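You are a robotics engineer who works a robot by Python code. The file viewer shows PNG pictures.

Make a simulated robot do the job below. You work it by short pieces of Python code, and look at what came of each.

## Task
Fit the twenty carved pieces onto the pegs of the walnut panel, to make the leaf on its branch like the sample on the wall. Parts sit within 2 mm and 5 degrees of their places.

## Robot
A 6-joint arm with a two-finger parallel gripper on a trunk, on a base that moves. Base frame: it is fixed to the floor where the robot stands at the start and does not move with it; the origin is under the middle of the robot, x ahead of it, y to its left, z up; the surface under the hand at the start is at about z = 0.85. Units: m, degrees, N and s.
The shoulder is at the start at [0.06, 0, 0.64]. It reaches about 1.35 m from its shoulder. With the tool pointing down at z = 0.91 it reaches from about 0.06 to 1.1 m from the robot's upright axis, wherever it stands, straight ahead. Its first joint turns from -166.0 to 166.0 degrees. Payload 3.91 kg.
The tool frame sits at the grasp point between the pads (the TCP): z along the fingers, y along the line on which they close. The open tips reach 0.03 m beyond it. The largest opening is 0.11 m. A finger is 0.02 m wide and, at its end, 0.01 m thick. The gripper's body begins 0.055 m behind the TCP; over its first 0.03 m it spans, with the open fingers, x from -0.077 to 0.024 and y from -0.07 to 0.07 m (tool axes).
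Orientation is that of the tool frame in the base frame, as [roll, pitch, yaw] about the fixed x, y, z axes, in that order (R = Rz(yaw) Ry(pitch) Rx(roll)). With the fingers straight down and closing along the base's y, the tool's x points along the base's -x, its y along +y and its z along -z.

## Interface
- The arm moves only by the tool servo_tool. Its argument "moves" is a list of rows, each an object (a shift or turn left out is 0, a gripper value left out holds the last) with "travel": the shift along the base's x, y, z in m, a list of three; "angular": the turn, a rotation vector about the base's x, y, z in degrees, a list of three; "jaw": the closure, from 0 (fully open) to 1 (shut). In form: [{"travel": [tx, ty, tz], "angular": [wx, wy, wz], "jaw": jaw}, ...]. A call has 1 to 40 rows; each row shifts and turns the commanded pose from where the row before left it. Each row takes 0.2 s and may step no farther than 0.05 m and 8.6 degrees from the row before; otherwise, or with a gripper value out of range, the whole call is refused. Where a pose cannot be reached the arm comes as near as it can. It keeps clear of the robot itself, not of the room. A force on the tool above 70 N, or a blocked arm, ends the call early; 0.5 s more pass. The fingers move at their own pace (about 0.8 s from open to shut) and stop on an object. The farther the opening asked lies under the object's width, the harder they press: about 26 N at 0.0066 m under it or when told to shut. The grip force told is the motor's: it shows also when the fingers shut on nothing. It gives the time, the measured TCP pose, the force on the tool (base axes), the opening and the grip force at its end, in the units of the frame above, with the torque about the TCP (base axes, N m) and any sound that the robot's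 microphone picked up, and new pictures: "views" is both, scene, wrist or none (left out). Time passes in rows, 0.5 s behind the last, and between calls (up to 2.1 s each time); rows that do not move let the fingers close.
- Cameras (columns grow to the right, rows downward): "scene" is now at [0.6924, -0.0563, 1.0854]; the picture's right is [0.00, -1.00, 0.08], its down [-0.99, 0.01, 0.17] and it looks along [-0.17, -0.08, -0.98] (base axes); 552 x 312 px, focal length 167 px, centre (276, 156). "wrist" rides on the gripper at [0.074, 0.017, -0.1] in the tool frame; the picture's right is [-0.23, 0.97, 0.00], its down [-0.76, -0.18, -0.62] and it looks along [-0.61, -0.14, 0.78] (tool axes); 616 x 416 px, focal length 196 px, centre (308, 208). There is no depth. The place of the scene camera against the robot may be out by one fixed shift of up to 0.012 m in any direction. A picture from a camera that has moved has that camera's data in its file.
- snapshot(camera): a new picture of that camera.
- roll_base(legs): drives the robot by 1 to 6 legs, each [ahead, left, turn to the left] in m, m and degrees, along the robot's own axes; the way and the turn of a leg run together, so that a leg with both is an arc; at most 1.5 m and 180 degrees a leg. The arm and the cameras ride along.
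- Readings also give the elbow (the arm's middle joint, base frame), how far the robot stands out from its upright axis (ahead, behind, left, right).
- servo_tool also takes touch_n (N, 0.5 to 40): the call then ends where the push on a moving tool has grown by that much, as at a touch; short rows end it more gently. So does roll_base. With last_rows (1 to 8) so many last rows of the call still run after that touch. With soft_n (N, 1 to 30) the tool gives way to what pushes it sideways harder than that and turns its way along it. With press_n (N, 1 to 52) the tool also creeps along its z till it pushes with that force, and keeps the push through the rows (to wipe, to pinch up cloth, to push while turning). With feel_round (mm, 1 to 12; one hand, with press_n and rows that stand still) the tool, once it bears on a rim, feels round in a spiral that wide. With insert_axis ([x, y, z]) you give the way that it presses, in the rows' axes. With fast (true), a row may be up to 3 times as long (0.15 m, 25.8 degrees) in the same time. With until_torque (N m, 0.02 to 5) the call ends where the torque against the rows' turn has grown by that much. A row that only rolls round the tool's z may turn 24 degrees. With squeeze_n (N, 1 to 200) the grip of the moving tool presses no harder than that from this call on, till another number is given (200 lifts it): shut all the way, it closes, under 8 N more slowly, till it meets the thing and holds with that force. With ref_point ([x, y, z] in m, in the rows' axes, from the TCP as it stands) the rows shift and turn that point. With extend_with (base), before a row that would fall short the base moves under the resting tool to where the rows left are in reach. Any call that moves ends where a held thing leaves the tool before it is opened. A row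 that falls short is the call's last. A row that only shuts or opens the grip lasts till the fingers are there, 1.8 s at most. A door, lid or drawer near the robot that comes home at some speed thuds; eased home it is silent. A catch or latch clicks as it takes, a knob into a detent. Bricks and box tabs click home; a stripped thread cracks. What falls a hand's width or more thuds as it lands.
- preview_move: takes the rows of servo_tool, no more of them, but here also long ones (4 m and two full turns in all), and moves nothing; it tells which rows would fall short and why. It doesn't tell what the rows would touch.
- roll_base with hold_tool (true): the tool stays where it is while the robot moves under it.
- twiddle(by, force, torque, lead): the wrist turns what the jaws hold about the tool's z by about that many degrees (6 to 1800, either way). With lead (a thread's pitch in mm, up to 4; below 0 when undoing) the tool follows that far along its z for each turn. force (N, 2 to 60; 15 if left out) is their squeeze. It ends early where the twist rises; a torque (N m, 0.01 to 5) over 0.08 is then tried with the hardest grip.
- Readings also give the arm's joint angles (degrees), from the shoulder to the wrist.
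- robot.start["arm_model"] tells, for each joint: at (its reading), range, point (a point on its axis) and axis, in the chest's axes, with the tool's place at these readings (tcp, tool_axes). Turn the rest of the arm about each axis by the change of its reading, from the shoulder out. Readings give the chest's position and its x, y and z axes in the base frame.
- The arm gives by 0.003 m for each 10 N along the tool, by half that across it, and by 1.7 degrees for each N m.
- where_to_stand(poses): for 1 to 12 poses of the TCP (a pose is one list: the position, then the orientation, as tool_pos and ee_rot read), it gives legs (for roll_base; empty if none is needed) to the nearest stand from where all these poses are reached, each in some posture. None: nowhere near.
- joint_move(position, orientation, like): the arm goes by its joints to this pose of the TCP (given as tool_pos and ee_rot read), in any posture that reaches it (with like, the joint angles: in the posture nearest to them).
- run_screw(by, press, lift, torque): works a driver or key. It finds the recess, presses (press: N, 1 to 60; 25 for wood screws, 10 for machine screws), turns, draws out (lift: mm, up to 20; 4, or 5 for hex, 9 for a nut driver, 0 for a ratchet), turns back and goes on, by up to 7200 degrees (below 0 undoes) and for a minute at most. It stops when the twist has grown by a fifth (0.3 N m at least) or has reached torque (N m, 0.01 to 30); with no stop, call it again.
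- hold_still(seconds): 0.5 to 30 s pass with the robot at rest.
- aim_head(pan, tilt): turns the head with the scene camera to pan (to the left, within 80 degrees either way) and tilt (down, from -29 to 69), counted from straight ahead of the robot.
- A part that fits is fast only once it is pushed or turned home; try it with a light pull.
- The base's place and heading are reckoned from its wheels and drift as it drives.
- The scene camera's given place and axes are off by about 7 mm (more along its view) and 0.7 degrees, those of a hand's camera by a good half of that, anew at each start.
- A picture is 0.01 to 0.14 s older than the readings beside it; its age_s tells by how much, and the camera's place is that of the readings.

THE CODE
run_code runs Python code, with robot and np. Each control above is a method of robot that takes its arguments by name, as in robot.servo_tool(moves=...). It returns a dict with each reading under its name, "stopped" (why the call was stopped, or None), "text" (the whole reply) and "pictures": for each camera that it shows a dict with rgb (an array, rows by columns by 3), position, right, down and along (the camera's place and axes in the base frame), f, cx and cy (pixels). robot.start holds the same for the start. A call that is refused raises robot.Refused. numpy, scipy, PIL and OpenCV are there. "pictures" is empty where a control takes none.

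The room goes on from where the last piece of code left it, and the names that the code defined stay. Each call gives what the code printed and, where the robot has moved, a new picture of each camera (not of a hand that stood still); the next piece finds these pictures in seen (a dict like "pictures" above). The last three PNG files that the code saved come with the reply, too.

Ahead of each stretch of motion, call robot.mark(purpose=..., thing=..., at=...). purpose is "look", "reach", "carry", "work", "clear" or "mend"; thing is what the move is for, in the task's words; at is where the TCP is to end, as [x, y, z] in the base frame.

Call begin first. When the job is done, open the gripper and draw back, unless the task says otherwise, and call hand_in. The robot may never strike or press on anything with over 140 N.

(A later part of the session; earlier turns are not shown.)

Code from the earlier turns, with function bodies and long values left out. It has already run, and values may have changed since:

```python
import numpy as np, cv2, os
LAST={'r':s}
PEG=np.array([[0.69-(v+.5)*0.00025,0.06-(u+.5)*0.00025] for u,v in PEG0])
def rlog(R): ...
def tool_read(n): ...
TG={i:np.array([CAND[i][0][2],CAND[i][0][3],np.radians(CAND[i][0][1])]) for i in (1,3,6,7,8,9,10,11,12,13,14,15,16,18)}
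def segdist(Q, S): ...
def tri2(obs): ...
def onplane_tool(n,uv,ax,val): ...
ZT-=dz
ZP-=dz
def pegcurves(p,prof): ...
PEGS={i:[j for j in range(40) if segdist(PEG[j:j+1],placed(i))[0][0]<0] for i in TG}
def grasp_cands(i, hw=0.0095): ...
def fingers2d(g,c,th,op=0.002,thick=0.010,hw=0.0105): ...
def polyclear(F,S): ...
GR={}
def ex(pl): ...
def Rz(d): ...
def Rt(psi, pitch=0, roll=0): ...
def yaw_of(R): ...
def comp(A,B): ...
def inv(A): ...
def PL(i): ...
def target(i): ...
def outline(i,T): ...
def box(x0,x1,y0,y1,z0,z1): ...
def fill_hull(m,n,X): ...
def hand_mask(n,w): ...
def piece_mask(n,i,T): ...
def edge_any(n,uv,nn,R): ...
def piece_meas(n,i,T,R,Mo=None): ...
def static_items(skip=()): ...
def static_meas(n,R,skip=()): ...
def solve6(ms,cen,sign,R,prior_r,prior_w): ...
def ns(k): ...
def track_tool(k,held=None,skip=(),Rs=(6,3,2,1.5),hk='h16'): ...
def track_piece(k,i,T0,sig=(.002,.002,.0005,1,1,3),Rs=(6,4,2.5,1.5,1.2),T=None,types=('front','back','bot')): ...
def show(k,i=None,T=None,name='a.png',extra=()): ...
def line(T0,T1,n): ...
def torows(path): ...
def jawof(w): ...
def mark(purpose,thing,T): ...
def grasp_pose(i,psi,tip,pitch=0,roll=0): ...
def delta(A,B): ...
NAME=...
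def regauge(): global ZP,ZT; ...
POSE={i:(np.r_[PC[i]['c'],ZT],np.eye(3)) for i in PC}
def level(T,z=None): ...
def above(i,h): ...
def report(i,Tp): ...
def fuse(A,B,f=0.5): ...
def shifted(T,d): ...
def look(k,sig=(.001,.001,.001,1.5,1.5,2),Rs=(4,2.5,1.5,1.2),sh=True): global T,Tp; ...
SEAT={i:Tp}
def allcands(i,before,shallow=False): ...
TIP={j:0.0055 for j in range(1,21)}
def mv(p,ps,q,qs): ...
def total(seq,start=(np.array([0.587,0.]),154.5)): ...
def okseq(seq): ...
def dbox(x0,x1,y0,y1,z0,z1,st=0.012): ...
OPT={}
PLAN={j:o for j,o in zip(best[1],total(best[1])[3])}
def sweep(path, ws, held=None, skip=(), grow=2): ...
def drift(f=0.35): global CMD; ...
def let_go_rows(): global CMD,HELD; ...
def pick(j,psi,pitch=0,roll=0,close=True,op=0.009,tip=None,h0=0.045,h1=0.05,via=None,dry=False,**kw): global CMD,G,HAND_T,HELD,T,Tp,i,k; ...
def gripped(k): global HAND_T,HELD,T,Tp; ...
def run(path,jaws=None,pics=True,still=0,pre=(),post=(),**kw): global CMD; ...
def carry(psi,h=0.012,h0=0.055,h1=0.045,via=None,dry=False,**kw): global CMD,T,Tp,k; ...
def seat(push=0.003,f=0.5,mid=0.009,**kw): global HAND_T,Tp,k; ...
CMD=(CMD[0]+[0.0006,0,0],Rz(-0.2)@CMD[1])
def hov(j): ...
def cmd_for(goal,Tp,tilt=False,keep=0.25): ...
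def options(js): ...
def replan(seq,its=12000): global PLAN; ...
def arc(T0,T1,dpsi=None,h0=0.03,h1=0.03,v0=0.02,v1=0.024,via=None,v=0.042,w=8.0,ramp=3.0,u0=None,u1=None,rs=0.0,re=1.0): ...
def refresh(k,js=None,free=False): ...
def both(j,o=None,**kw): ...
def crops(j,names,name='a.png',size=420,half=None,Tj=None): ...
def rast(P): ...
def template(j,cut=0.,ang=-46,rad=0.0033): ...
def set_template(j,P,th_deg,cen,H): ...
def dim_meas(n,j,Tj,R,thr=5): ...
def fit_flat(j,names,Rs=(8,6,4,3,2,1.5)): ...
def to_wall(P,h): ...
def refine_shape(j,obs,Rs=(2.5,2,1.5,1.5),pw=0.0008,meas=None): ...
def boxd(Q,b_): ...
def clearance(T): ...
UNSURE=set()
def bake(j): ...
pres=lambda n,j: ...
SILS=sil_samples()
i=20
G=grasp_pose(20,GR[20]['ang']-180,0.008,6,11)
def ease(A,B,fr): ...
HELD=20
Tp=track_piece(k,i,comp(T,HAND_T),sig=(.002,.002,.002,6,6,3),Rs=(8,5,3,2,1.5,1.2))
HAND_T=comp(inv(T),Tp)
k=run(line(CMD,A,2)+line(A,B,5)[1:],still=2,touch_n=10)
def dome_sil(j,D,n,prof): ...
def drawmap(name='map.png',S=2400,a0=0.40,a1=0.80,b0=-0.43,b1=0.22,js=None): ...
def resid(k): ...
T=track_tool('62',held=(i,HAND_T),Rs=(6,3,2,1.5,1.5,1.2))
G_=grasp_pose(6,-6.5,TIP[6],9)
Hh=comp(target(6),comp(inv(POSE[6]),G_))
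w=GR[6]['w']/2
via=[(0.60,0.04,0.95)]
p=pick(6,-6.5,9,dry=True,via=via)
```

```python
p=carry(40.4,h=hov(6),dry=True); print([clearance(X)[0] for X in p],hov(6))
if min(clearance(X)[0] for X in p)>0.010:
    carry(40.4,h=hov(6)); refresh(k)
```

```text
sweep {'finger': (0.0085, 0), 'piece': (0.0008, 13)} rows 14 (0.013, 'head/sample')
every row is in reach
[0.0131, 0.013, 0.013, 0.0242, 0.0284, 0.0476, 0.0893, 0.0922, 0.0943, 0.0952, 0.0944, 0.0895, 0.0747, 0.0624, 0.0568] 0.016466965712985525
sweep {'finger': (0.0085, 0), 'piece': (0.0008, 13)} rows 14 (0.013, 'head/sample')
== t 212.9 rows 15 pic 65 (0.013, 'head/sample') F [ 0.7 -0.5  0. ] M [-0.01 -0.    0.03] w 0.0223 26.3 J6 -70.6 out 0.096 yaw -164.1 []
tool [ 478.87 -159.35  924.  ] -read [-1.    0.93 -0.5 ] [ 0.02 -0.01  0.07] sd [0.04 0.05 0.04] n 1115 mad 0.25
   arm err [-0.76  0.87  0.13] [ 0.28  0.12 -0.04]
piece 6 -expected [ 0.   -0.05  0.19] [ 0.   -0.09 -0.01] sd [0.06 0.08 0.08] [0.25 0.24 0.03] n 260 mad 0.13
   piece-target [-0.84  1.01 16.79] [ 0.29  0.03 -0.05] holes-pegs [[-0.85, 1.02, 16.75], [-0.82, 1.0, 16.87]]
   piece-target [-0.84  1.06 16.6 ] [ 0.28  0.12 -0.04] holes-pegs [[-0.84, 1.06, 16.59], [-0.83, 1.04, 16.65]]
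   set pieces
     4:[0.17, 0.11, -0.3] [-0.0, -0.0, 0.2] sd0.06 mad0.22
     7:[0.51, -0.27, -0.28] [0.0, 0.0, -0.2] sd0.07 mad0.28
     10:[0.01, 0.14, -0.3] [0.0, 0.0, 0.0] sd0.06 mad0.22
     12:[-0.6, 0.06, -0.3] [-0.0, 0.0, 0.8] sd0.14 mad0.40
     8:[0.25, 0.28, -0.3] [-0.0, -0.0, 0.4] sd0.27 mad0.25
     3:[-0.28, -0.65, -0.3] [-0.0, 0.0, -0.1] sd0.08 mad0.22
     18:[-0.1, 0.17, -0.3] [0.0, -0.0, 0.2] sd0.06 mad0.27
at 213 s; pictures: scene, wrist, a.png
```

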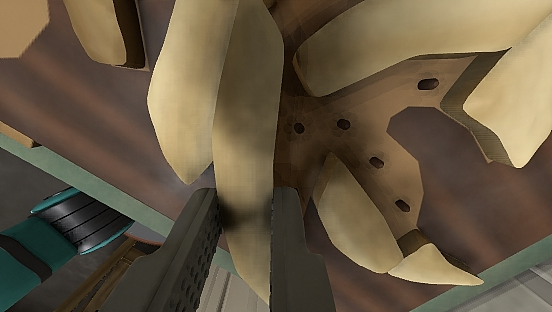

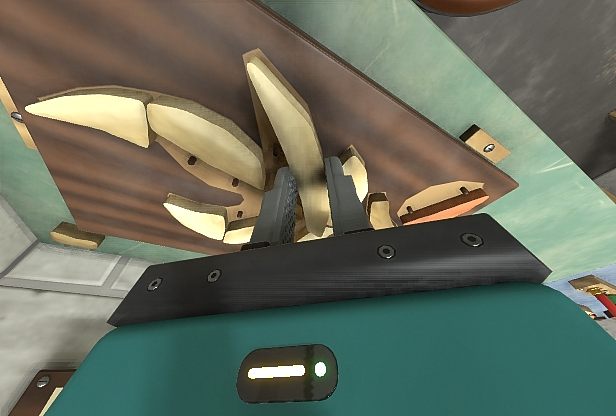

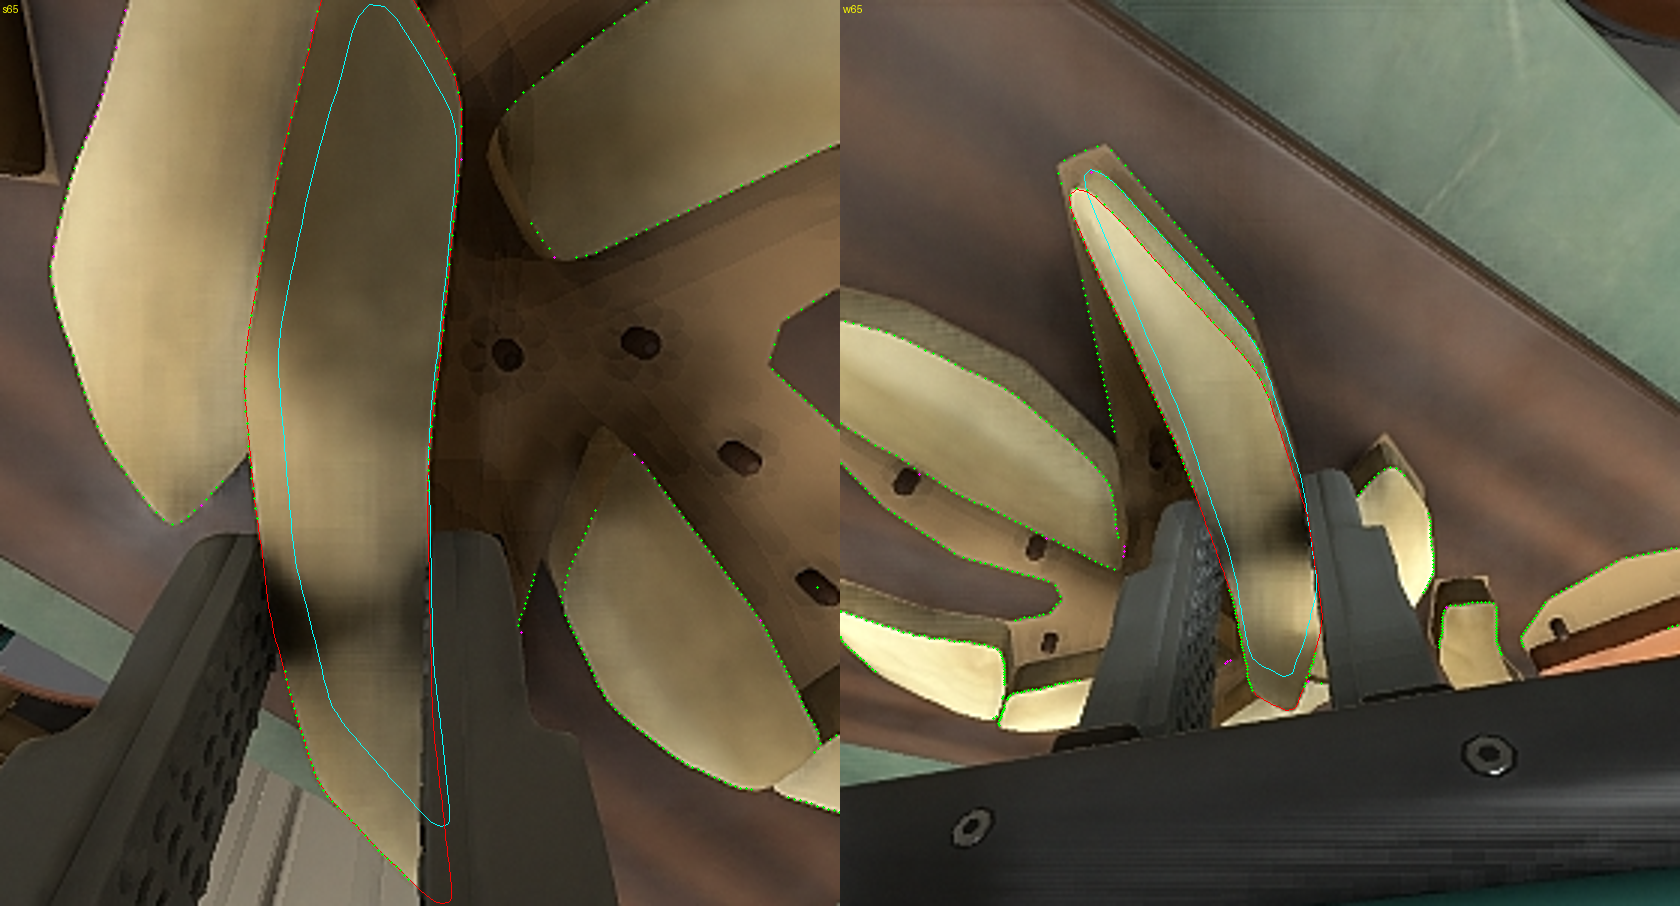

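```python
seat(mid=0.0128)
```

```text
sweep (0.0002, 1)
== t 215.0 rows 10 pic 66 (0.0369, 'head/low') F [2.7 0.5 7.2] M [-0.08  0.06  0.01] w 0.0223 25.9 J6 -70.9 out 0.096 yaw -163.9 []
tool [ 479.13 -160.22  906.82] -read [-0.56  0.14  0.12] [ 0.03 -0.   -0.13] sd [0.04 0.04 0.04] n 909 mad 0.19
   arm err [-0.7   0.31  2.84] [-0.08  0.04 -0.06]
piece 6 -expected [-0.04 -0.06  0.12] [-0.06  0.03 -0.01] sd [0.06 0.08 0.08] [0.26 0.25 0.03] n 260 mad 0.13
   piece-target [-0.63  0.01 -0.38] [ 0.1   0.12 -0.06] holes-pegs [[-0.64, 0.02, -0.36], [-0.61, -0.02, -0.39]]
   piece-target [-0.59  0.07 -0.49] [ 0.16  0.1  -0.05] holes-pegs [[-0.59, 0.08, -0.49], [-0.57, 0.05, -0.47]]
at 215 s; pictures: scene, wrist, a.png
```

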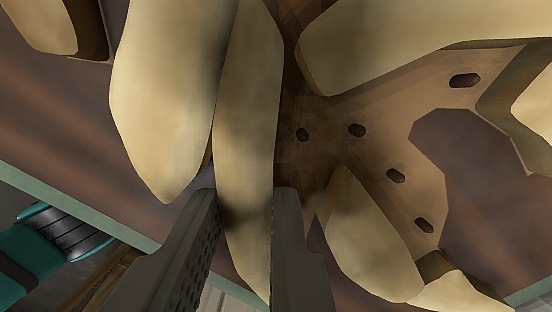

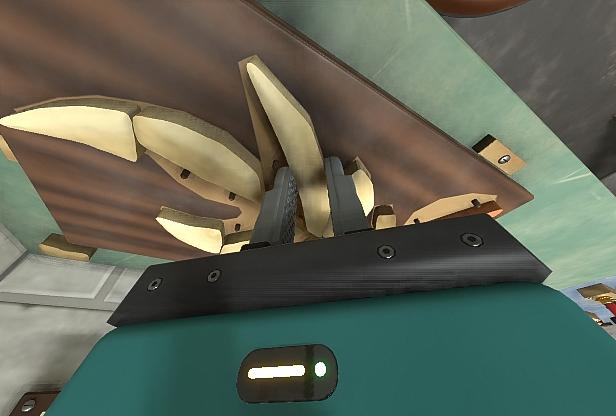

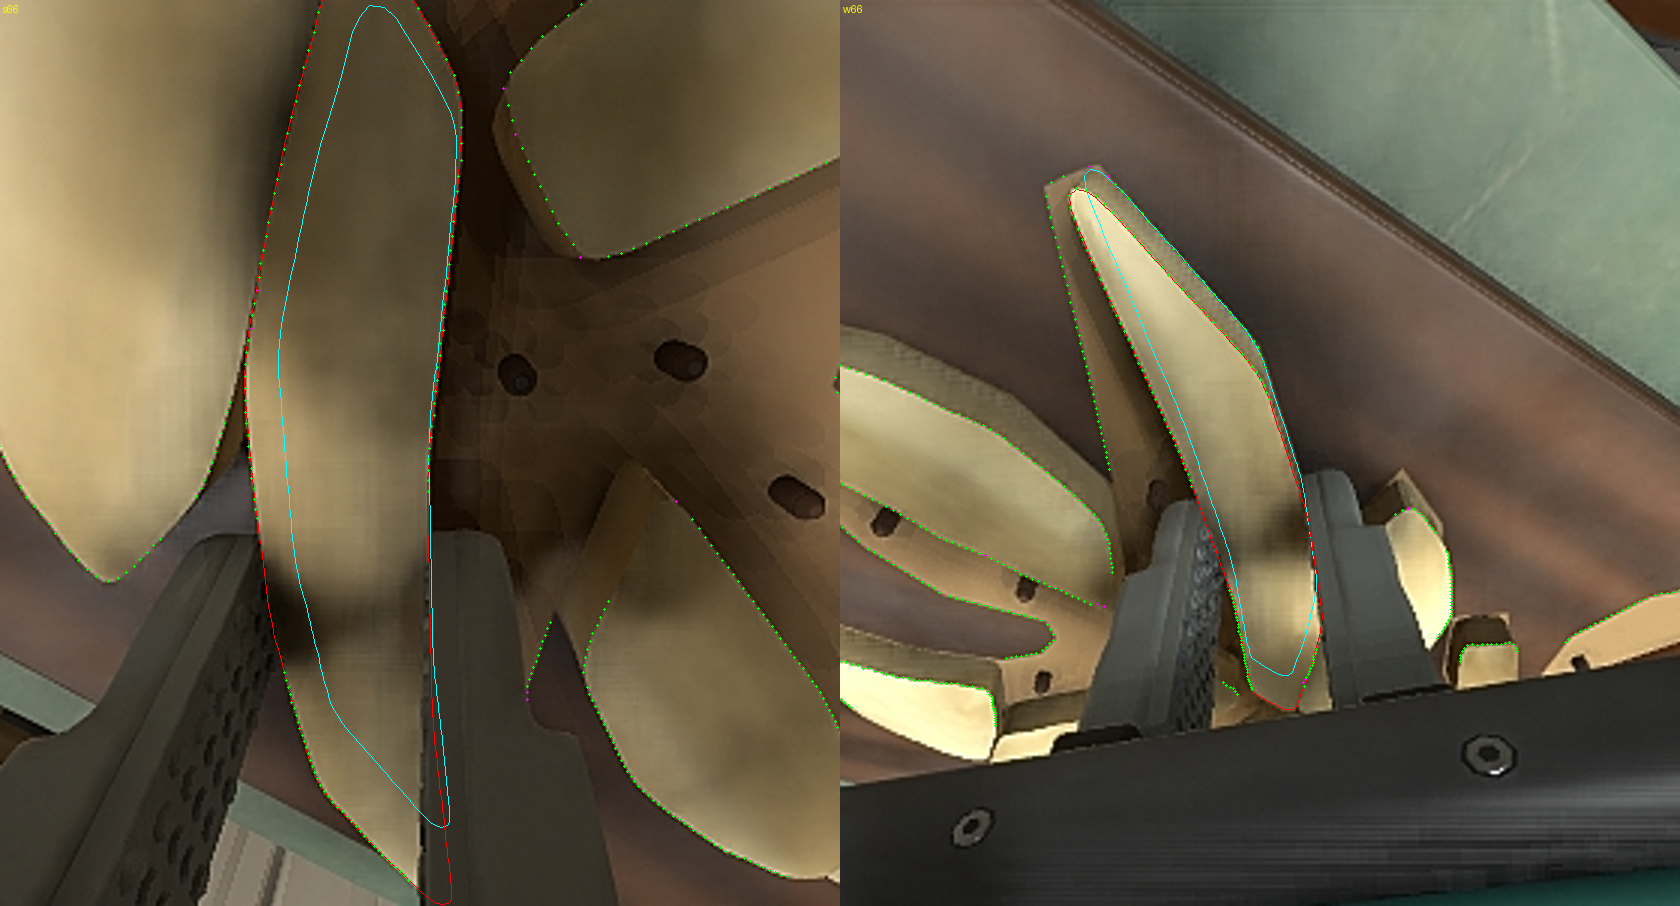

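```python
src='''
def close_on(tol=0.00035):
    # trim the hand's height and side offset while the fingers shut
    global k,CMD
    e=G[0]-T[0]; y=G[1][:,1]; d=np.array([0,0,e[2] if abs(e[2])>tol else 0])+(y*(e@y) if abs(e@y)>0.0008 else 0)
    N=(CMD[0]+d,CMD[1]); print('trim',(d*1000).round(2)); mark('reach',NAME[i],G)
    if np.linalg.norm(d)>0: k=run([CMD,N],post=[{'jaw':1.0},{}])
    else: k=run([CMD,CMD],{0:1.0},post=[{}])
    gripped(k)
def lower(hb,mid,f=0.5,off=(0,0),touch=3):
    global k,Tp,HAND_T
    Q=fuse(comp(T,HAND_T),Tp,f); HAND_T=comp(inv(T),Q); h=Q[0][2]-ZP; o=[off[0],off[1],0]
    A=cmd_for(shifted(above(i,min(h-0.002,mid)),o),Q); B=cmd_for(shifted(above(i,hb),o),Q)
    n=int(np.ceil((A[0][2]-B[0][2])/0.0025)); mark('work',NAME[i],comp(above(i,hb),inv(HAND_T)))
    k=run(line(CMD,A,2)+line(A,B,n)[1:],still=2,touch_n=touch); look(k)
def drop(dw=0.0048):
    global k,HELD,T,Tp
    w=LAST['r']['grip_width']+dw; mark('clear',NAME[i],T); Q=level(fuse(comp(T,HAND_T),Tp,0.5))
    k=run([CMD,CMD],{0:jawof(w)},post=[{}]); HELD=None
    SEAT[i]=(np.r_[Q[0][:2],ZP-0.0003],Q[1]); T=track_tool(k,held=(i,comp(inv(T),SEAT[i])))
    Tp=track_piece(k,i,SEAT[i],sig=(.001,.001,.004,4,4,2),Rs=(8,5,3,2,1.5,1.2)); report(i,Tp); show(k,i,Tp)
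    POSE[i]=SEAT[i]=(np.r_[Tp[0][:2],ZP-0.0003],level(Tp)[1])
'''
open('lib6.py','w').write(src); exec(src)
pick(11,57.5,0,close=False)
```

```text
sweep {'finger': (-0.0001, 0), 'piece': (1,)} rows 15 (0.0325, 'head/low')
every row is in reach
Traceback (most recent call last):
  File "code88", line 25, in <module>
    pick(11,57.5,0,close=False)
    ~~~~^^^^^^^^^^^^^^^^^^^^^^^
Exception: path not free
at 215 s; pictures: scene, wrist
```

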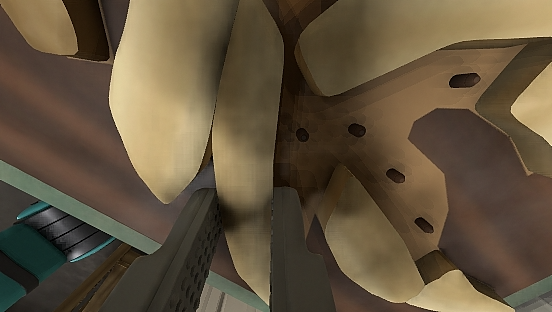

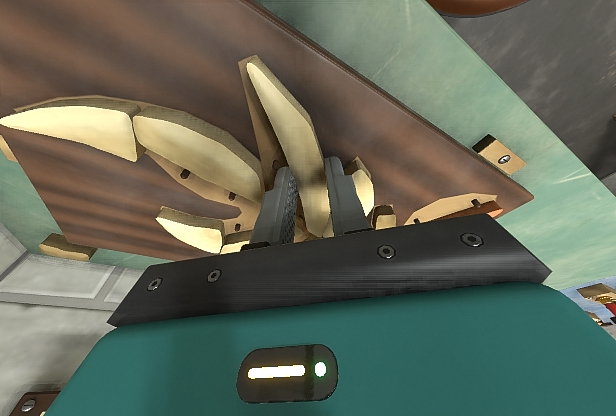

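```python
s=open('lib4.py').read(); s=s[s.index('def pick('):s.index('def gripped')].replace("sw['finger'][0]<0 ","sw['finger'][0]<-0.0004 ")
exec(s); open('lib6.py','a').write(s)
pick(11,57.5,0,close=False)
```

```text
sweep {'finger': (-0.0001, 0), 'piece': (1,)} rows 15 (0.0325, 'head/low')
== t 219.8 rows 16 pic 67 (0.0325, 'head/low') F [ 0.7 -0.2  0.7] M [ 0.03 -0.03 -0.01] w 0.0353 0.0 J6 -35.4 out 0.108 yaw -147.1 []
tool [532.83 217.74 889.44] -read [-0.24 -0.46  0.04] [0.01 0.02 0.08] sd [0.04 0.04 0.06] n 564 mad 0.15
   arm err [-1.3   0.25 -0.91] [-0.02 -0.21 -0.12]
at 220 s; pictures: scene, wrist, a.png
```

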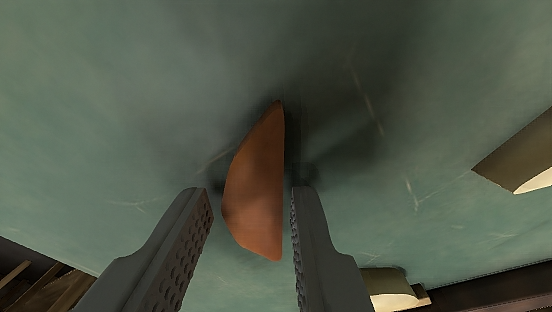

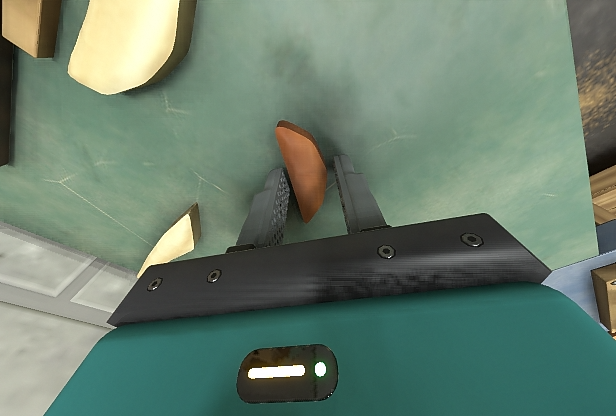

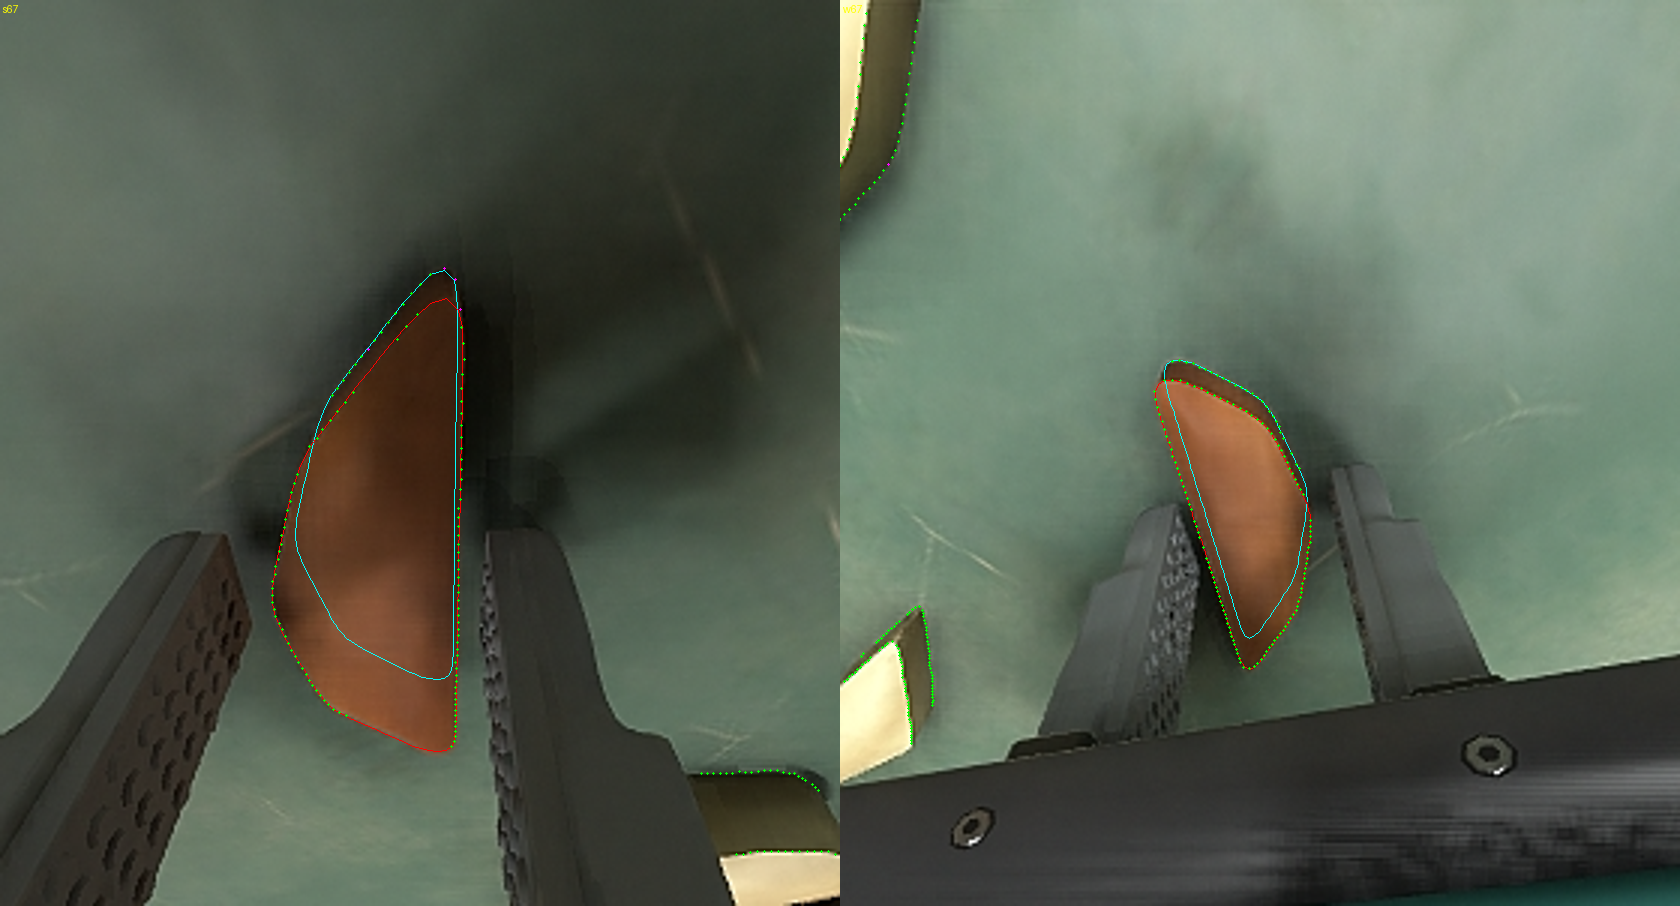

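```python
close_on()
```

```text
trim [ 1.03 -0.66  0.91]
== t 220.7 rows 3 pic 68 (0.0325, 'head/low') F [ 0.1 -0.1  0.1] M [-0.01 -0.02 -0.01] w 0.0261 25.6 J6 -35.6 out 0.110 yaw -147.1 []
tool [534.18 216.27 890.12] -read [1.92 0.63 0.82] [ 0.03 -0.02  0.09] sd [0.09 0.05 0.11] n 326 mad 0.15
   arm err [-0.98 -0.57 -1.14] [-0.08 -0.19 -0.11] width 0.0261 0.0269
piece 11 -expected [ 0.92 -0.86  0.89] [-0.29 -0.18  0.51] sd [0.07 0.08 0.09] [0.3  0.29 0.09] n 175 mad 0.12
piece 11 -expected [ 1.08 -0.66  0.1 ] [ 0.04 -0.1   0.63] sd [0.07 0.08 0.09] [0.18 0.18 0.09] n 166 mad 0.19
   tips over its bottom 10.17
at 221 s; pictures: scene, wrist, a.png
```

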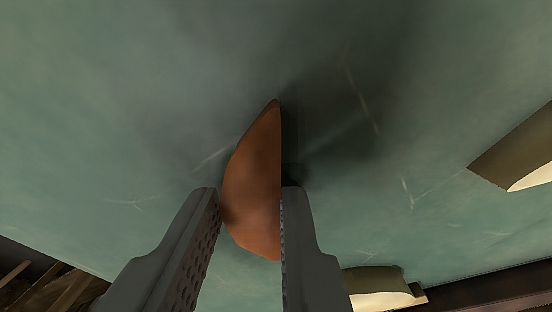

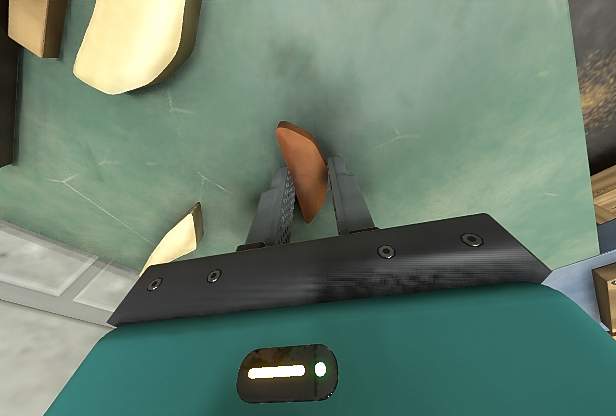

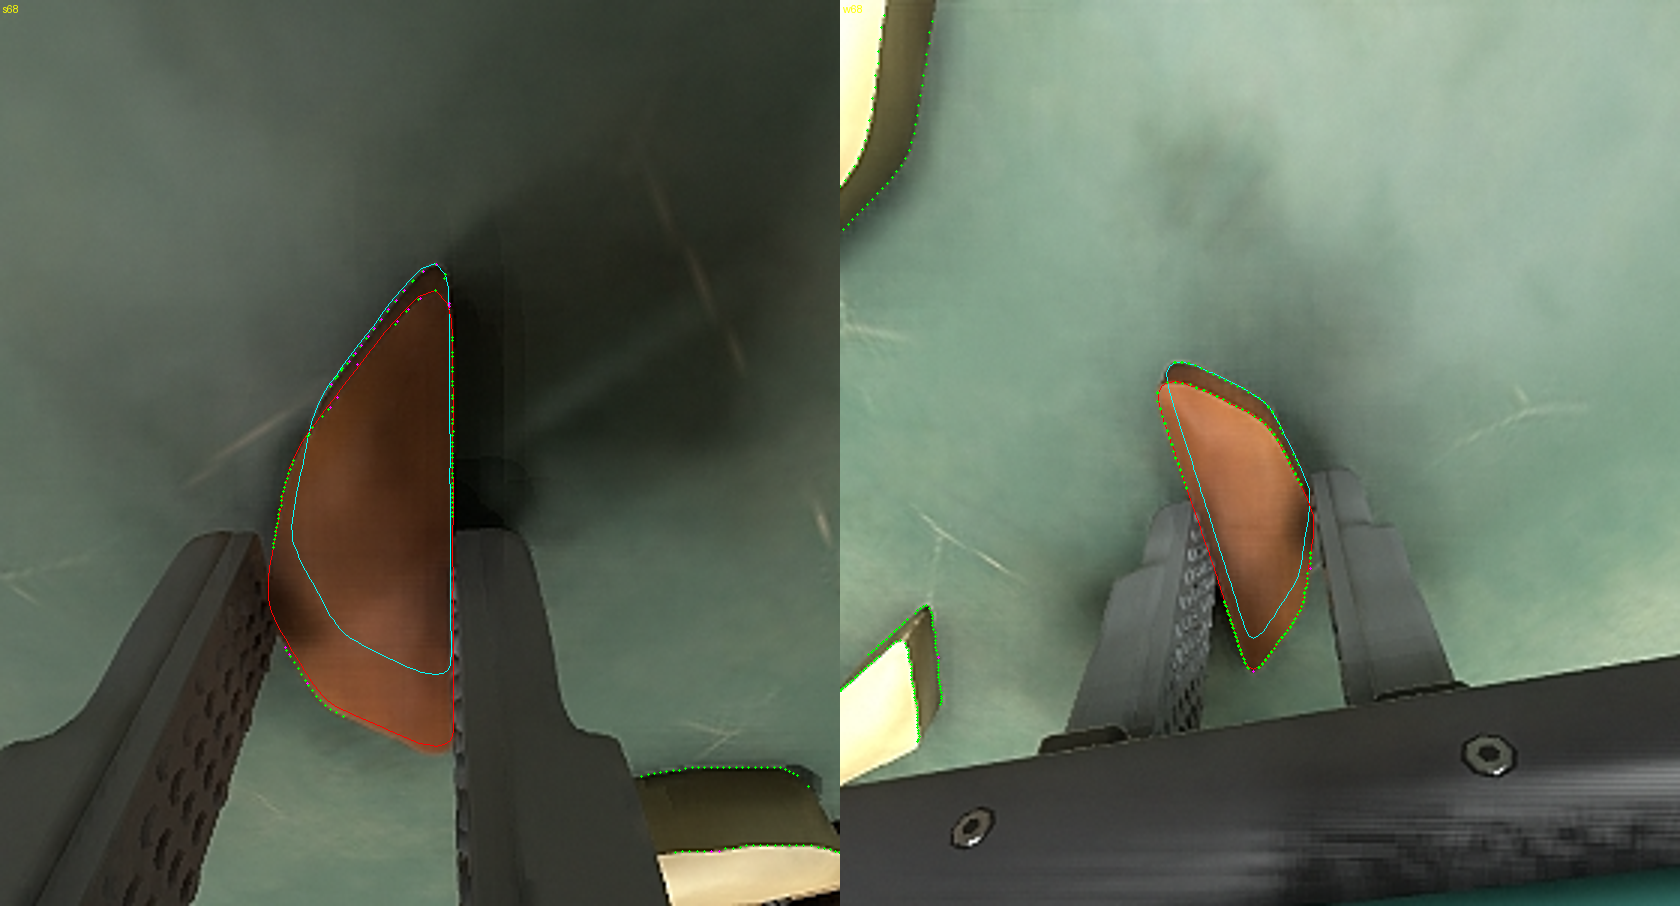

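```python
Tp=track_piece(k,i,Tp,sig=(.002,.002,.002,1,1,3),Rs=(2,1.5,1.2)); HAND_T=comp(inv(T),Tp); print(((T[0]+T[1]@[0,0,.03]-Tp[0])[2]*1000).round(2),hov(11))
carry(149.3,h=hov(11)); refresh(k)
```

```text
piece 11 -expected [-0.17 -0.2   0.8 ] [-0.3  -0.09 -0.12] sd [0.07 0.08 0.09] [0.29 0.28 0.09] n 174 mad 0.12
9.37 0.016404121063166074
sweep {'finger': (0.0101, 15), 'piece': (0.0115, 1)} rows 16 (0.033, 'head/low')
== t 224.6 rows 17 pic 69 (0.033, 'head/low') F [ 0.3  1.3 -0.6] M [-0.01 -0.    0.01] w 0.0261 25.7 J6 -154.8 out 0.063 yaw -55.7 []
tool [468.39 -18.35 923.46] -read [-0.51  0.09 -0.54] [-0.15 -0.1  -0.09] sd [0.05 0.06 0.06] n 1166 mad 0.42
   arm err [ 0.16 -0.04 -0.43] [-0.29  0.27 -0.08]
piece 11 -expected [-0.01 -0.04 -0.06] [-0.15  0.06  0.03] sd [0.09 0.08 0.09] [0.39 0.31 0.1 ] n 169 mad 0.17
   piece-target [-0.02 -0.28 15.9 ] [-0.43  0.33 -0.05] holes-pegs [[-0.04, -0.3, 15.85], [-0.01, -0.26, 15.89]]
   piece-target [-0.02 -0.24 15.95] [-0.29  0.27 -0.08] holes-pegs [[-0.03, -0.27, 15.9], [0.0, -0.21, 15.97]]
   set pieces
     17:[0.11, -0.4, -0.31] [-0.0, -0.0, 0.7] sd0.06 mad0.22
     15:[0.17, -0.74, -0.31] [-0.0, -0.0, 0.5] sd0.06 mad0.22
     14:[-0.22, -0.14, -0.32] [-0.0, -0.0, 0.0] sd0.32 mad0.40
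     10:[0.27, -0.03, -0.3] [0.0, 0.0, -0.2] sd0.32 mad0.17
     12:[-0.17, -0.41, -0.3] [0.0, 0.0, 0.2] sd0.09 mad0.21
     16:[0.58, -0.18, -0.32] [0.0, -0.0, 0.0] sd0.09 mad0.23
     8:[0.29, -0.39, -0.3] [0.0, 0.0, -0.2] sd0.15 mad0.22
     9:[0.0, -0.67, -0.3] [-0.0, -0.0, -0.2] sd0.22 mad0.17
     3:[0.15, -0.13, -0.32] [-0.0, -0.0, -1.1] sd0.07 mad0.28
     6:[-0.55, -0.01, -0.3] [-0.0, 0.0, 0.2] sd0.27 mad0.21
at 225 s; pictures: scene, wrist, a.png
```

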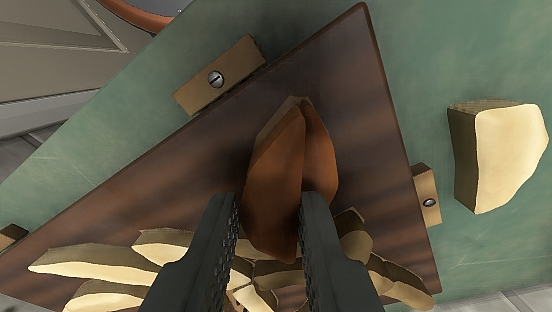

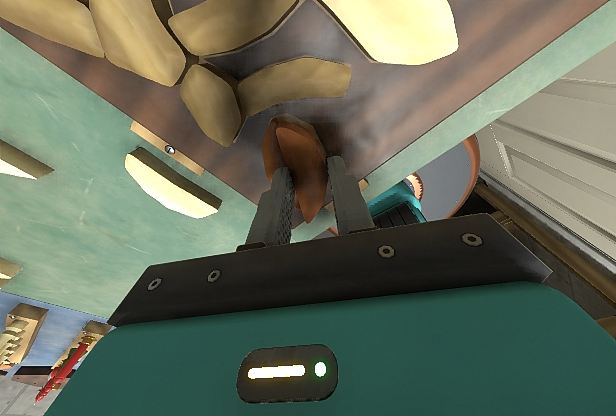

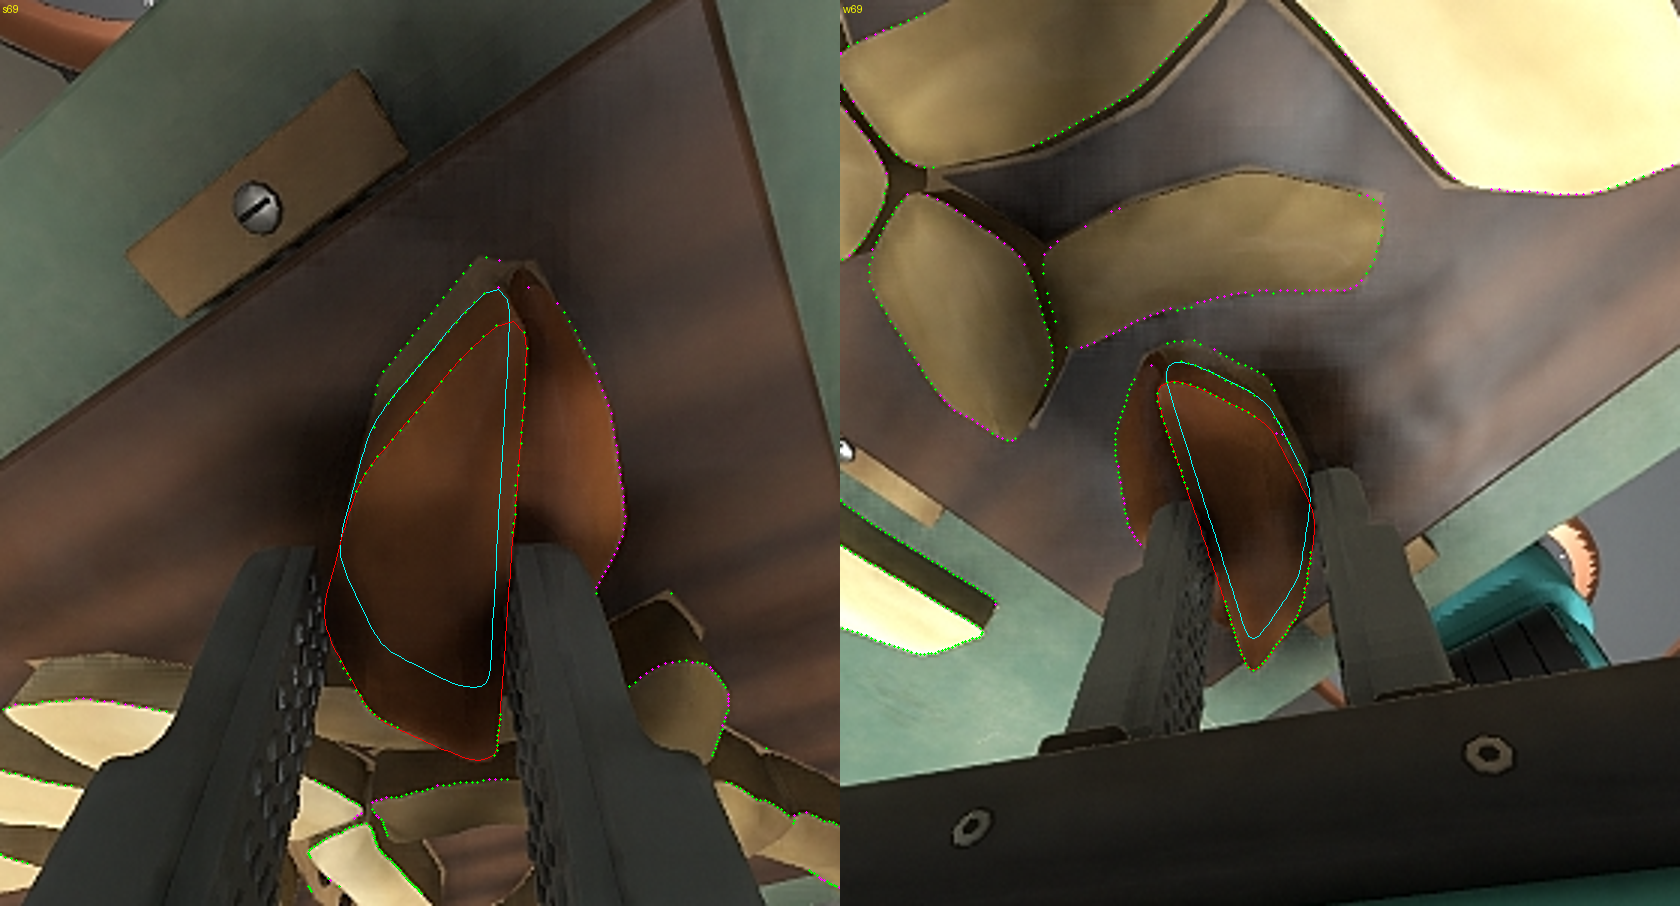

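```python
def setd(j,da,db,dy):
    t=target(j); POSE[j]=(np.array([t[0][0]+da/1000,t[0][1]+db/1000,ZP-0.0003]),Rz(dy)@t[1])
for j,v in {17:(.08,0,.2),15:(.12,-.37,.45),12:(-.45,.03,.2),16:(.58,.17,0),8:(.23,.13,-.2)}.items(): setd(j,*v)
print(UNSURE)
T=track_tool(k,held=(i,HAND_T),skip=(3,),Rs=(6,3,2,1.5,1.5)); resid(k)
sv=dict(POSE); refresh(k,free=True)
T=track_tool(k,held=(i,HAND_T),skip=(3,12,8),Rs=(6,3,2,1.5,1.5)); resid(k); refresh(k,[3,12,8,15,16,17],free=True)
```

```text
set()
tool [468.31 -18.01 923.44] -read [-0.59  0.43 -0.56] [-0.24 -0.11 -0.12] sd [0.05 0.04 0.05] n 1144 mad 0.36
s69 0.034 {'sil': (54, 0.16), 13: (151, 0.38), 17: (19, 0.35), 15: (37, 0.44), 14: (58, 0.27), 10: (59, 0.38), 16: (37, 0.39), 8: (42, 0.49), 9: (53, 0.13), 6: (64, 0.2)}
w69 0.028 {'sil': (58, 0.25), 13: (190, 0.11), 17: (61, 0.46), 15: (73, 0.23), 14: (27, 1.2), 12: (80, 0.43), 16: (47, 0.19), 8: (34, 0.21)}
   set pieces
     17:[0.3, -0.09, -0.69] [-0.0, -0.4, 0.4] sd0.19 mad0.22
     15:[0.32, -0.39, -0.65] [0.0, -0.5, 0.2] sd0.18 mad0.21
     14:[-0.09, -0.02, -0.74] [-0.4, -0.2, -0.0] sd0.36 mad0.22
     10:[-0.06, 0.12, 0.04] [-0.2, 0.2, -0.2] sd0.49 mad0.14
     12:[-0.34, -0.13, -0.51] [0.4, 0.1, 0.1] sd0.43 mad0.16
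     16:[0.59, 0.03, -0.49] [-0.2, -0.3, -0.0] sd0.13 mad0.15
     8:[0.32, -0.01, -0.74] [0.3, -0.1, -0.1] sd0.42 mad0.20
     9:[0.11, -0.74, -0.12] [-0.5, -0.0, -0.2] sd0.46 mad0.25
     3:[0.11, -0.01, -0.33] [-0.6, -0.2, -1.2] sd0.09 mad0.15
     6:[-0.57, -0.02, -0.19] [-0.2, -0.1, -0.1] sd0.49 mad0.21
tool [468.35 -18.14 923.43] -read [-0.55  0.3  -0.57] [-0.2  -0.12 -0.1 ] sd [0.04 0.04 0.05] n 1082 mad 0.33
s69 0.034 {'sil': (77, 0.19), 13: (157, 0.34), 17: (19, 0.26), 15: (37, 0.46), 14: (59, 0.23), 10: (59, 0.32), 16: (37, 0.39), 9: (53, 0.13), 6: (65, 0.18)}
w69 0.028 {'sil': (121, 0.47), 13: (190, 0.1), 17: (61, 0.47), 15: (73, 0.32), 14: (27, 1.31), 16: (47, 0.14)}
   set pieces
     3:[0.18, -0.09, -0.39] [-0.6, -0.2, -1.2] sd0.09 mad0.15
     12:[-0.31, -0.19, -0.47] [0.8, 0.1, 0.1] sd0.52 mad0.17
     8:[0.36, -0.06, -0.76] [0.4, -0.1, -0.1] sd0.41 mad0.20
     15:[0.37, -0.46, -0.65] [0.1, -0.5, 0.2] sd0.17 mad0.21
     16:[0.65, -0.04, -0.51] [-0.2, -0.3, -0.0] sd0.12 mad0.14
     17:[0.34, -0.14, -0.69] [0.0, -0.3, 0.4] sd0.19 mad0.22
at 225 s; pictures: none, as the robot has not moved
```

```python
T=track_tool(k,held=(i,HAND_T),skip=(3,13),Rs=(6,3,2,1.5,1.5)); resid(k); refresh(k,[3,12,8,15,16,17,14],free=True)
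X=track_piece(k,13,POSE[13],sig=(.002,.002,.0001,.1,.1,3))
X=track_piece(k,13,POSE[13],sig=(.002,.002,.002,2,2,3))
for kk in ('46','53','54','67'):
    print(kk); 
    X=track_piece(kk,13,POSE[13],sig=(.002,.002,.0001,.1,.1,3))
```

```text
tool [468.28 -18.21 923.96] -read [-0.62  0.23 -0.04] [ 0.02 -0.01 -0.04] sd [0.05 0.05 0.09] n 805 mad 0.29
s69 0.034 {'sil': (54, 0.13), 17: (18, 0.17), 15: (37, 0.43), 14: (60, 0.21), 10: (58, 0.13), 16: (37, 0.17), 8: (42, 0.28), 9: (56, 0.2), 6: (65, 0.16)}
w69 0.028 {'sil': (59, 0.27), 17: (60, 0.17), 15: (73, 0.1), 14: (27, 0.46), 12: (78, 0.24), 16: (47, 0.23), 8: (34, 0.12)}
   set pieces
     3:[0.12, 0.1, -0.25] [-0.3, -0.1, -1.1] sd0.09 mad0.15
     12:[-0.35, -0.07, -0.1] [0.6, -0.3, 0.1] sd0.51 mad0.17
     8:[0.28, 0.03, -0.22] [0.5, -0.3, -0.2] sd0.42 mad0.20
     15:[0.18, -0.27, -0.16] [0.2, -0.5, 0.2] sd0.18 mad0.21
     16:[0.51, 0.18, -0.25] [0.0, -0.2, 0.0] sd0.12 mad0.15
     17:[0.18, 0.05, -0.29] [0.1, -0.3, 0.4] sd0.19 mad0.20
     14:[-0.2, 0.23, -0.3] [-0.3, -0.1, 0.0] sd0.36 mad0.22
piece 13 -expected [-0.23  1.11 -0.01] [ 0.01 -0.02 -0.11] sd [0.08 0.09 0.08] [0.08 0.08 0.11] n 356 mad 0.15
piece 13 -expected [-0.2   1.08  0.03] [ 0.04 -0.15 -0.23] sd [0.11 0.17 0.17] [0.13 0.19 0.2 ] n 356 mad 0.14
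46
piece 13 -expected [0.01 0.05 0.04] [ 0.01  0.01 -0.03] sd [0.06 0.06 0.06] [0.08 0.08 0.11] n 297 mad 0.17
53
piece 13 -expected [ 0.12 -0.03  0.04] [ 0.05 -0.   -0.01] sd [0.08 0.07 0.07] [0.08 0.08 0.1 ] n 363 mad 0.13
54
piece 13 -expected [ 0.1  -0.03  0.01] [ 0.   -0.02 -0.02] sd [0.07 0.07 0.07] [0.08 0.08 0.1 ] n 354 mad 0.14
67
piece 13 -expected [-0.03  0.03  0.02] [ 0.01 -0.01 -0.  ] sd [0.09 0.05 0.06] [0.09 0.09 0.13] n 151 mad 0.20
at 225 s; pictures: none, as the robot has not moved
```

```python
import io,contextlib
def quiet(f,*a,**kw):
    with contextlib.redirect_stdout(io.StringIO()): return f(*a,**kw)
SV=dict(POSE); loose=[1,2,5,13,19]
order=[17,15,14,4,20,7,10,12,16,8,9,3,18,6]
info={'56':(9,10),'57':(9,10),'59':(3,11),'60':(3,11),'62':(18,12),'63':(18,12),'64':(None,13),'65':(6,13),'66':(6,13),'69':(11,14)}
for kk,(hj,nset) in info.items():
    POSE.clear(); POSE.update({j:SV[j] for j in order[:nset]+loose})
    if nset<14 and 3 in POSE: setd(3,-.2,-.55,-.1)
    Tk=quiet(track_tool,kk,skip=tuple(loose)+((3,) if kk=='69' else ()),Rs=(4,2,1.5))
    out=[]
    for j in loose:
        b=io.StringIO()
        try:
            with contextlib.redirect_stdout(b): X=track_piece(kk,j,POSE[j],sig=(.002,.002,.0001,.1,.1,1),Rs=(3,2,1.5,1.2))
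        except Exception as e: continue
        n=int(b.getvalue().split(' n ')[1].split()[0])
        if n>60: out.append((j,((X[0]-POSE[j][0])[:2]*1000).round(2).tolist(),b.getvalue().split(' sd ')[1].split(']')[0],n))
    print(kk,((Tk[0]-tool_read('s'+kk)[0])*1000).round(2),np.degrees(rlog(Tk[1]@tool_read('s'+kk)[1].T)).round(2),out)
POSE.clear(); POSE.update(SV)
s=open('lib3.py').read(); print(s[:1500])
```

```text
56 [-0.36  0.19  0.1 ] [ 0.02 -0.04 -0.05] [(1, [0.18, 2.05], '[1.49 0.54 0.1 ', 91), (2, [0.39, 1.51], '[0.39 0.54 0.1 ', 103), (5, [0.27, 0.77], '[0.51 0.24 0.1 ', 161)]
57 [-0.2   1.09  0.89] [ 0.01  0.   -0.05] [(1, [-0.02, 0.73], '[1.6  0.66 0.1 ', 67), (2, [0.32, 0.85], '[0.38 0.57 0.1 ', 102), (5, [0.04, 0.36], '[1.43 0.27 0.1 ', 156)]
59 [ 0.68 -0.79 -0.17] [ 0.02 -0.06 -0.05] [(13, [0.15, 0.03], '[0.15 0.25 0.1 ', 80)]
60 [ 0.59  0.1  -0.28] [-0.   -0.09 -0.09] []
62 [-0.76  0.95 -0.28] [-0.01 -0.04 -0.14] [(19, [-0.81, 0.89], '[0.11 0.09 0.08', 196)]
63 [ 0.46  1.2  -0.84] [-0.02 -0.07 -0.2 ] [(19, [-0.7, 0.83], '[0.12 0.11 0.08', 157)]
64 [ 0.72  1.01 -1.01] [-0.04  0.   -0.01] [(5, [-0.46, 1.05], '[0.1  0.05 0.05', 367)]
65 [-0.99  0.92 -0.52] [ 0.02 -0.    0.07] [(19, [-0.6, 0.81], '[0.34 0.25 0.1 ', 68)]
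66 [-0.58  0.18  0.13] [ 0.02 -0.01 -0.14] [(19, [-0.52, 0.73], '[0.37 0.28 0.1 ', 62)]
69 [-0.65  0.17 -0.01] [ 0.03  0.   -0.03] [(13, [-0.27, 1.12], '[0.08 0.09 0.08', 354)]

    m=np.zeros(PICS[n]['rgb'].shape[:2],np.uint8); P=PL(i)[::2]; H=PC[i]['
at 225 s; pictures: none, as the robot has not moved
```

```python
def move_panel(t,om,c=np.array([0.6,0.])):
    global PEG,SILS
    R2=Rz(np.degrees(om)); f=lambda P:(np.asarray(P)-c)@R2[:2,:2].T+c+t
    PEG=f(PEG); so,sP,sN,sf=SILS; SILS=(so,f(sP),sN,sf)
    for j in TG: TG[j]=np.r_[f(TG[j][:2]),TG[j][2]+om]
    for j in SEAT:
        SEAT[j]=(np.r_[f(SEAT[j][0][:2]),SEAT[j][0][2]],R2@SEAT[j][1])
        if j in POSE: POSE[j]=(np.r_[f(POSE[j][0][:2]),POSE[j][0][2]],R2@POSE[j][1])
print(type(TG[1]),TG[1],type(PEG),sorted(SEAT))
setd(3,.12,.1,-1.1); setd(14,-.2,.3,0)
move_panel(np.array([0.00045,-0.00103]),0.0009)
look(k); resid(k); refresh(k)
```

```text
<class 'numpy.ndarray'> [ 0.59446464 -0.13699085  2.72020815] <class 'numpy.ndarray'> [3, 4, 6, 7, 8, 9, 10, 12, 14, 15, 16, 17, 18, 20]
tool [468.75 -19.45 923.95] -read [-0.15 -1.   -0.05] [ 0.03 -0.01  0.03] sd [0.04 0.05 0.05] n 1198 mad 0.21
   arm err [ 0.46 -1.12  0.21] [-0.    0.26  0.06]
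piece 11 -expected [-0.02 -0.04 -0.07] [-0.19  0.09  0.02] sd [0.1  0.09 0.09] [0.41 0.32 0.1 ] n 169 mad 0.18
   piece-target [-0.21 -0.1  16.39] [-0.29  0.45  0.  ] holes-pegs [[-0.21, -0.1, 16.26], [-0.21, -0.11, 16.46]]
   piece-target [-0.19 -0.06 16.45] [-0.1   0.36 -0.02] holes-pegs [[-0.19, -0.07, 16.32], [-0.18, -0.05, 16.55]]
s69 0.034 {'sil': (26, 0.12), 13: (166, 0.17), 17: (18, 0.15), 15: (37, 0.44), 14: (60, 0.11), 10: (58, 0.13), 16: (37, 0.15), 8: (42, 0.33), 9: (56, 0.17), 3: (41, 0.16), 6: (65, 0.15), 11: (75, 0.14)}
w69 0.028 {'sil': (17, 0.26), 13: (190, 0.06), 17: (60, 0.18), 15: (73, 0.1), 14: (27, 0.22), 12: (78, 0.31), 16: (48, 0.18), 8: (34, 0.17), 3: (65, 0.07), 11: (94, 0.11)}
   set pieces
     17:[0.1, -0.01, -0.3] [0.0, -0.0, 0.5] sd0.06 mad0.22
     15:[0.12, -0.32, -0.3] [0.0, -0.0, 0.3] sd0.06 mad0.23
     14:[-0.2, 0.27, -0.3] [-0.0, -0.0, 0.0] sd0.30 mad0.23
     10:[0.12, 0.2, -0.3] [-0.0, 0.0, 0.1] sd0.31 mad0.16
     12:[-0.35, -0.18, -0.3] [0.0, -0.0, 0.2] sd0.09 mad0.18
     16:[0.51, 0.18, -0.3] [-0.0, -0.0, 0.0] sd0.09 mad0.16
     8:[0.24, -0.08, -0.3] [0.0, -0.0, -0.1] sd0.15 mad0.19
     9:[0.12, -0.57, -0.3] [-0.0, -0.0, -0.2] sd0.22 mad0.22
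     3:[0.11, 0.08, -0.3] [-0.0, 0.0, -1.1] sd0.07 mad0.20
     6:[-0.53, 0.0, -0.3] [-0.0, 0.0, 0.0] sd0.27 mad0.21
at 225 s; pictures: a.png
```

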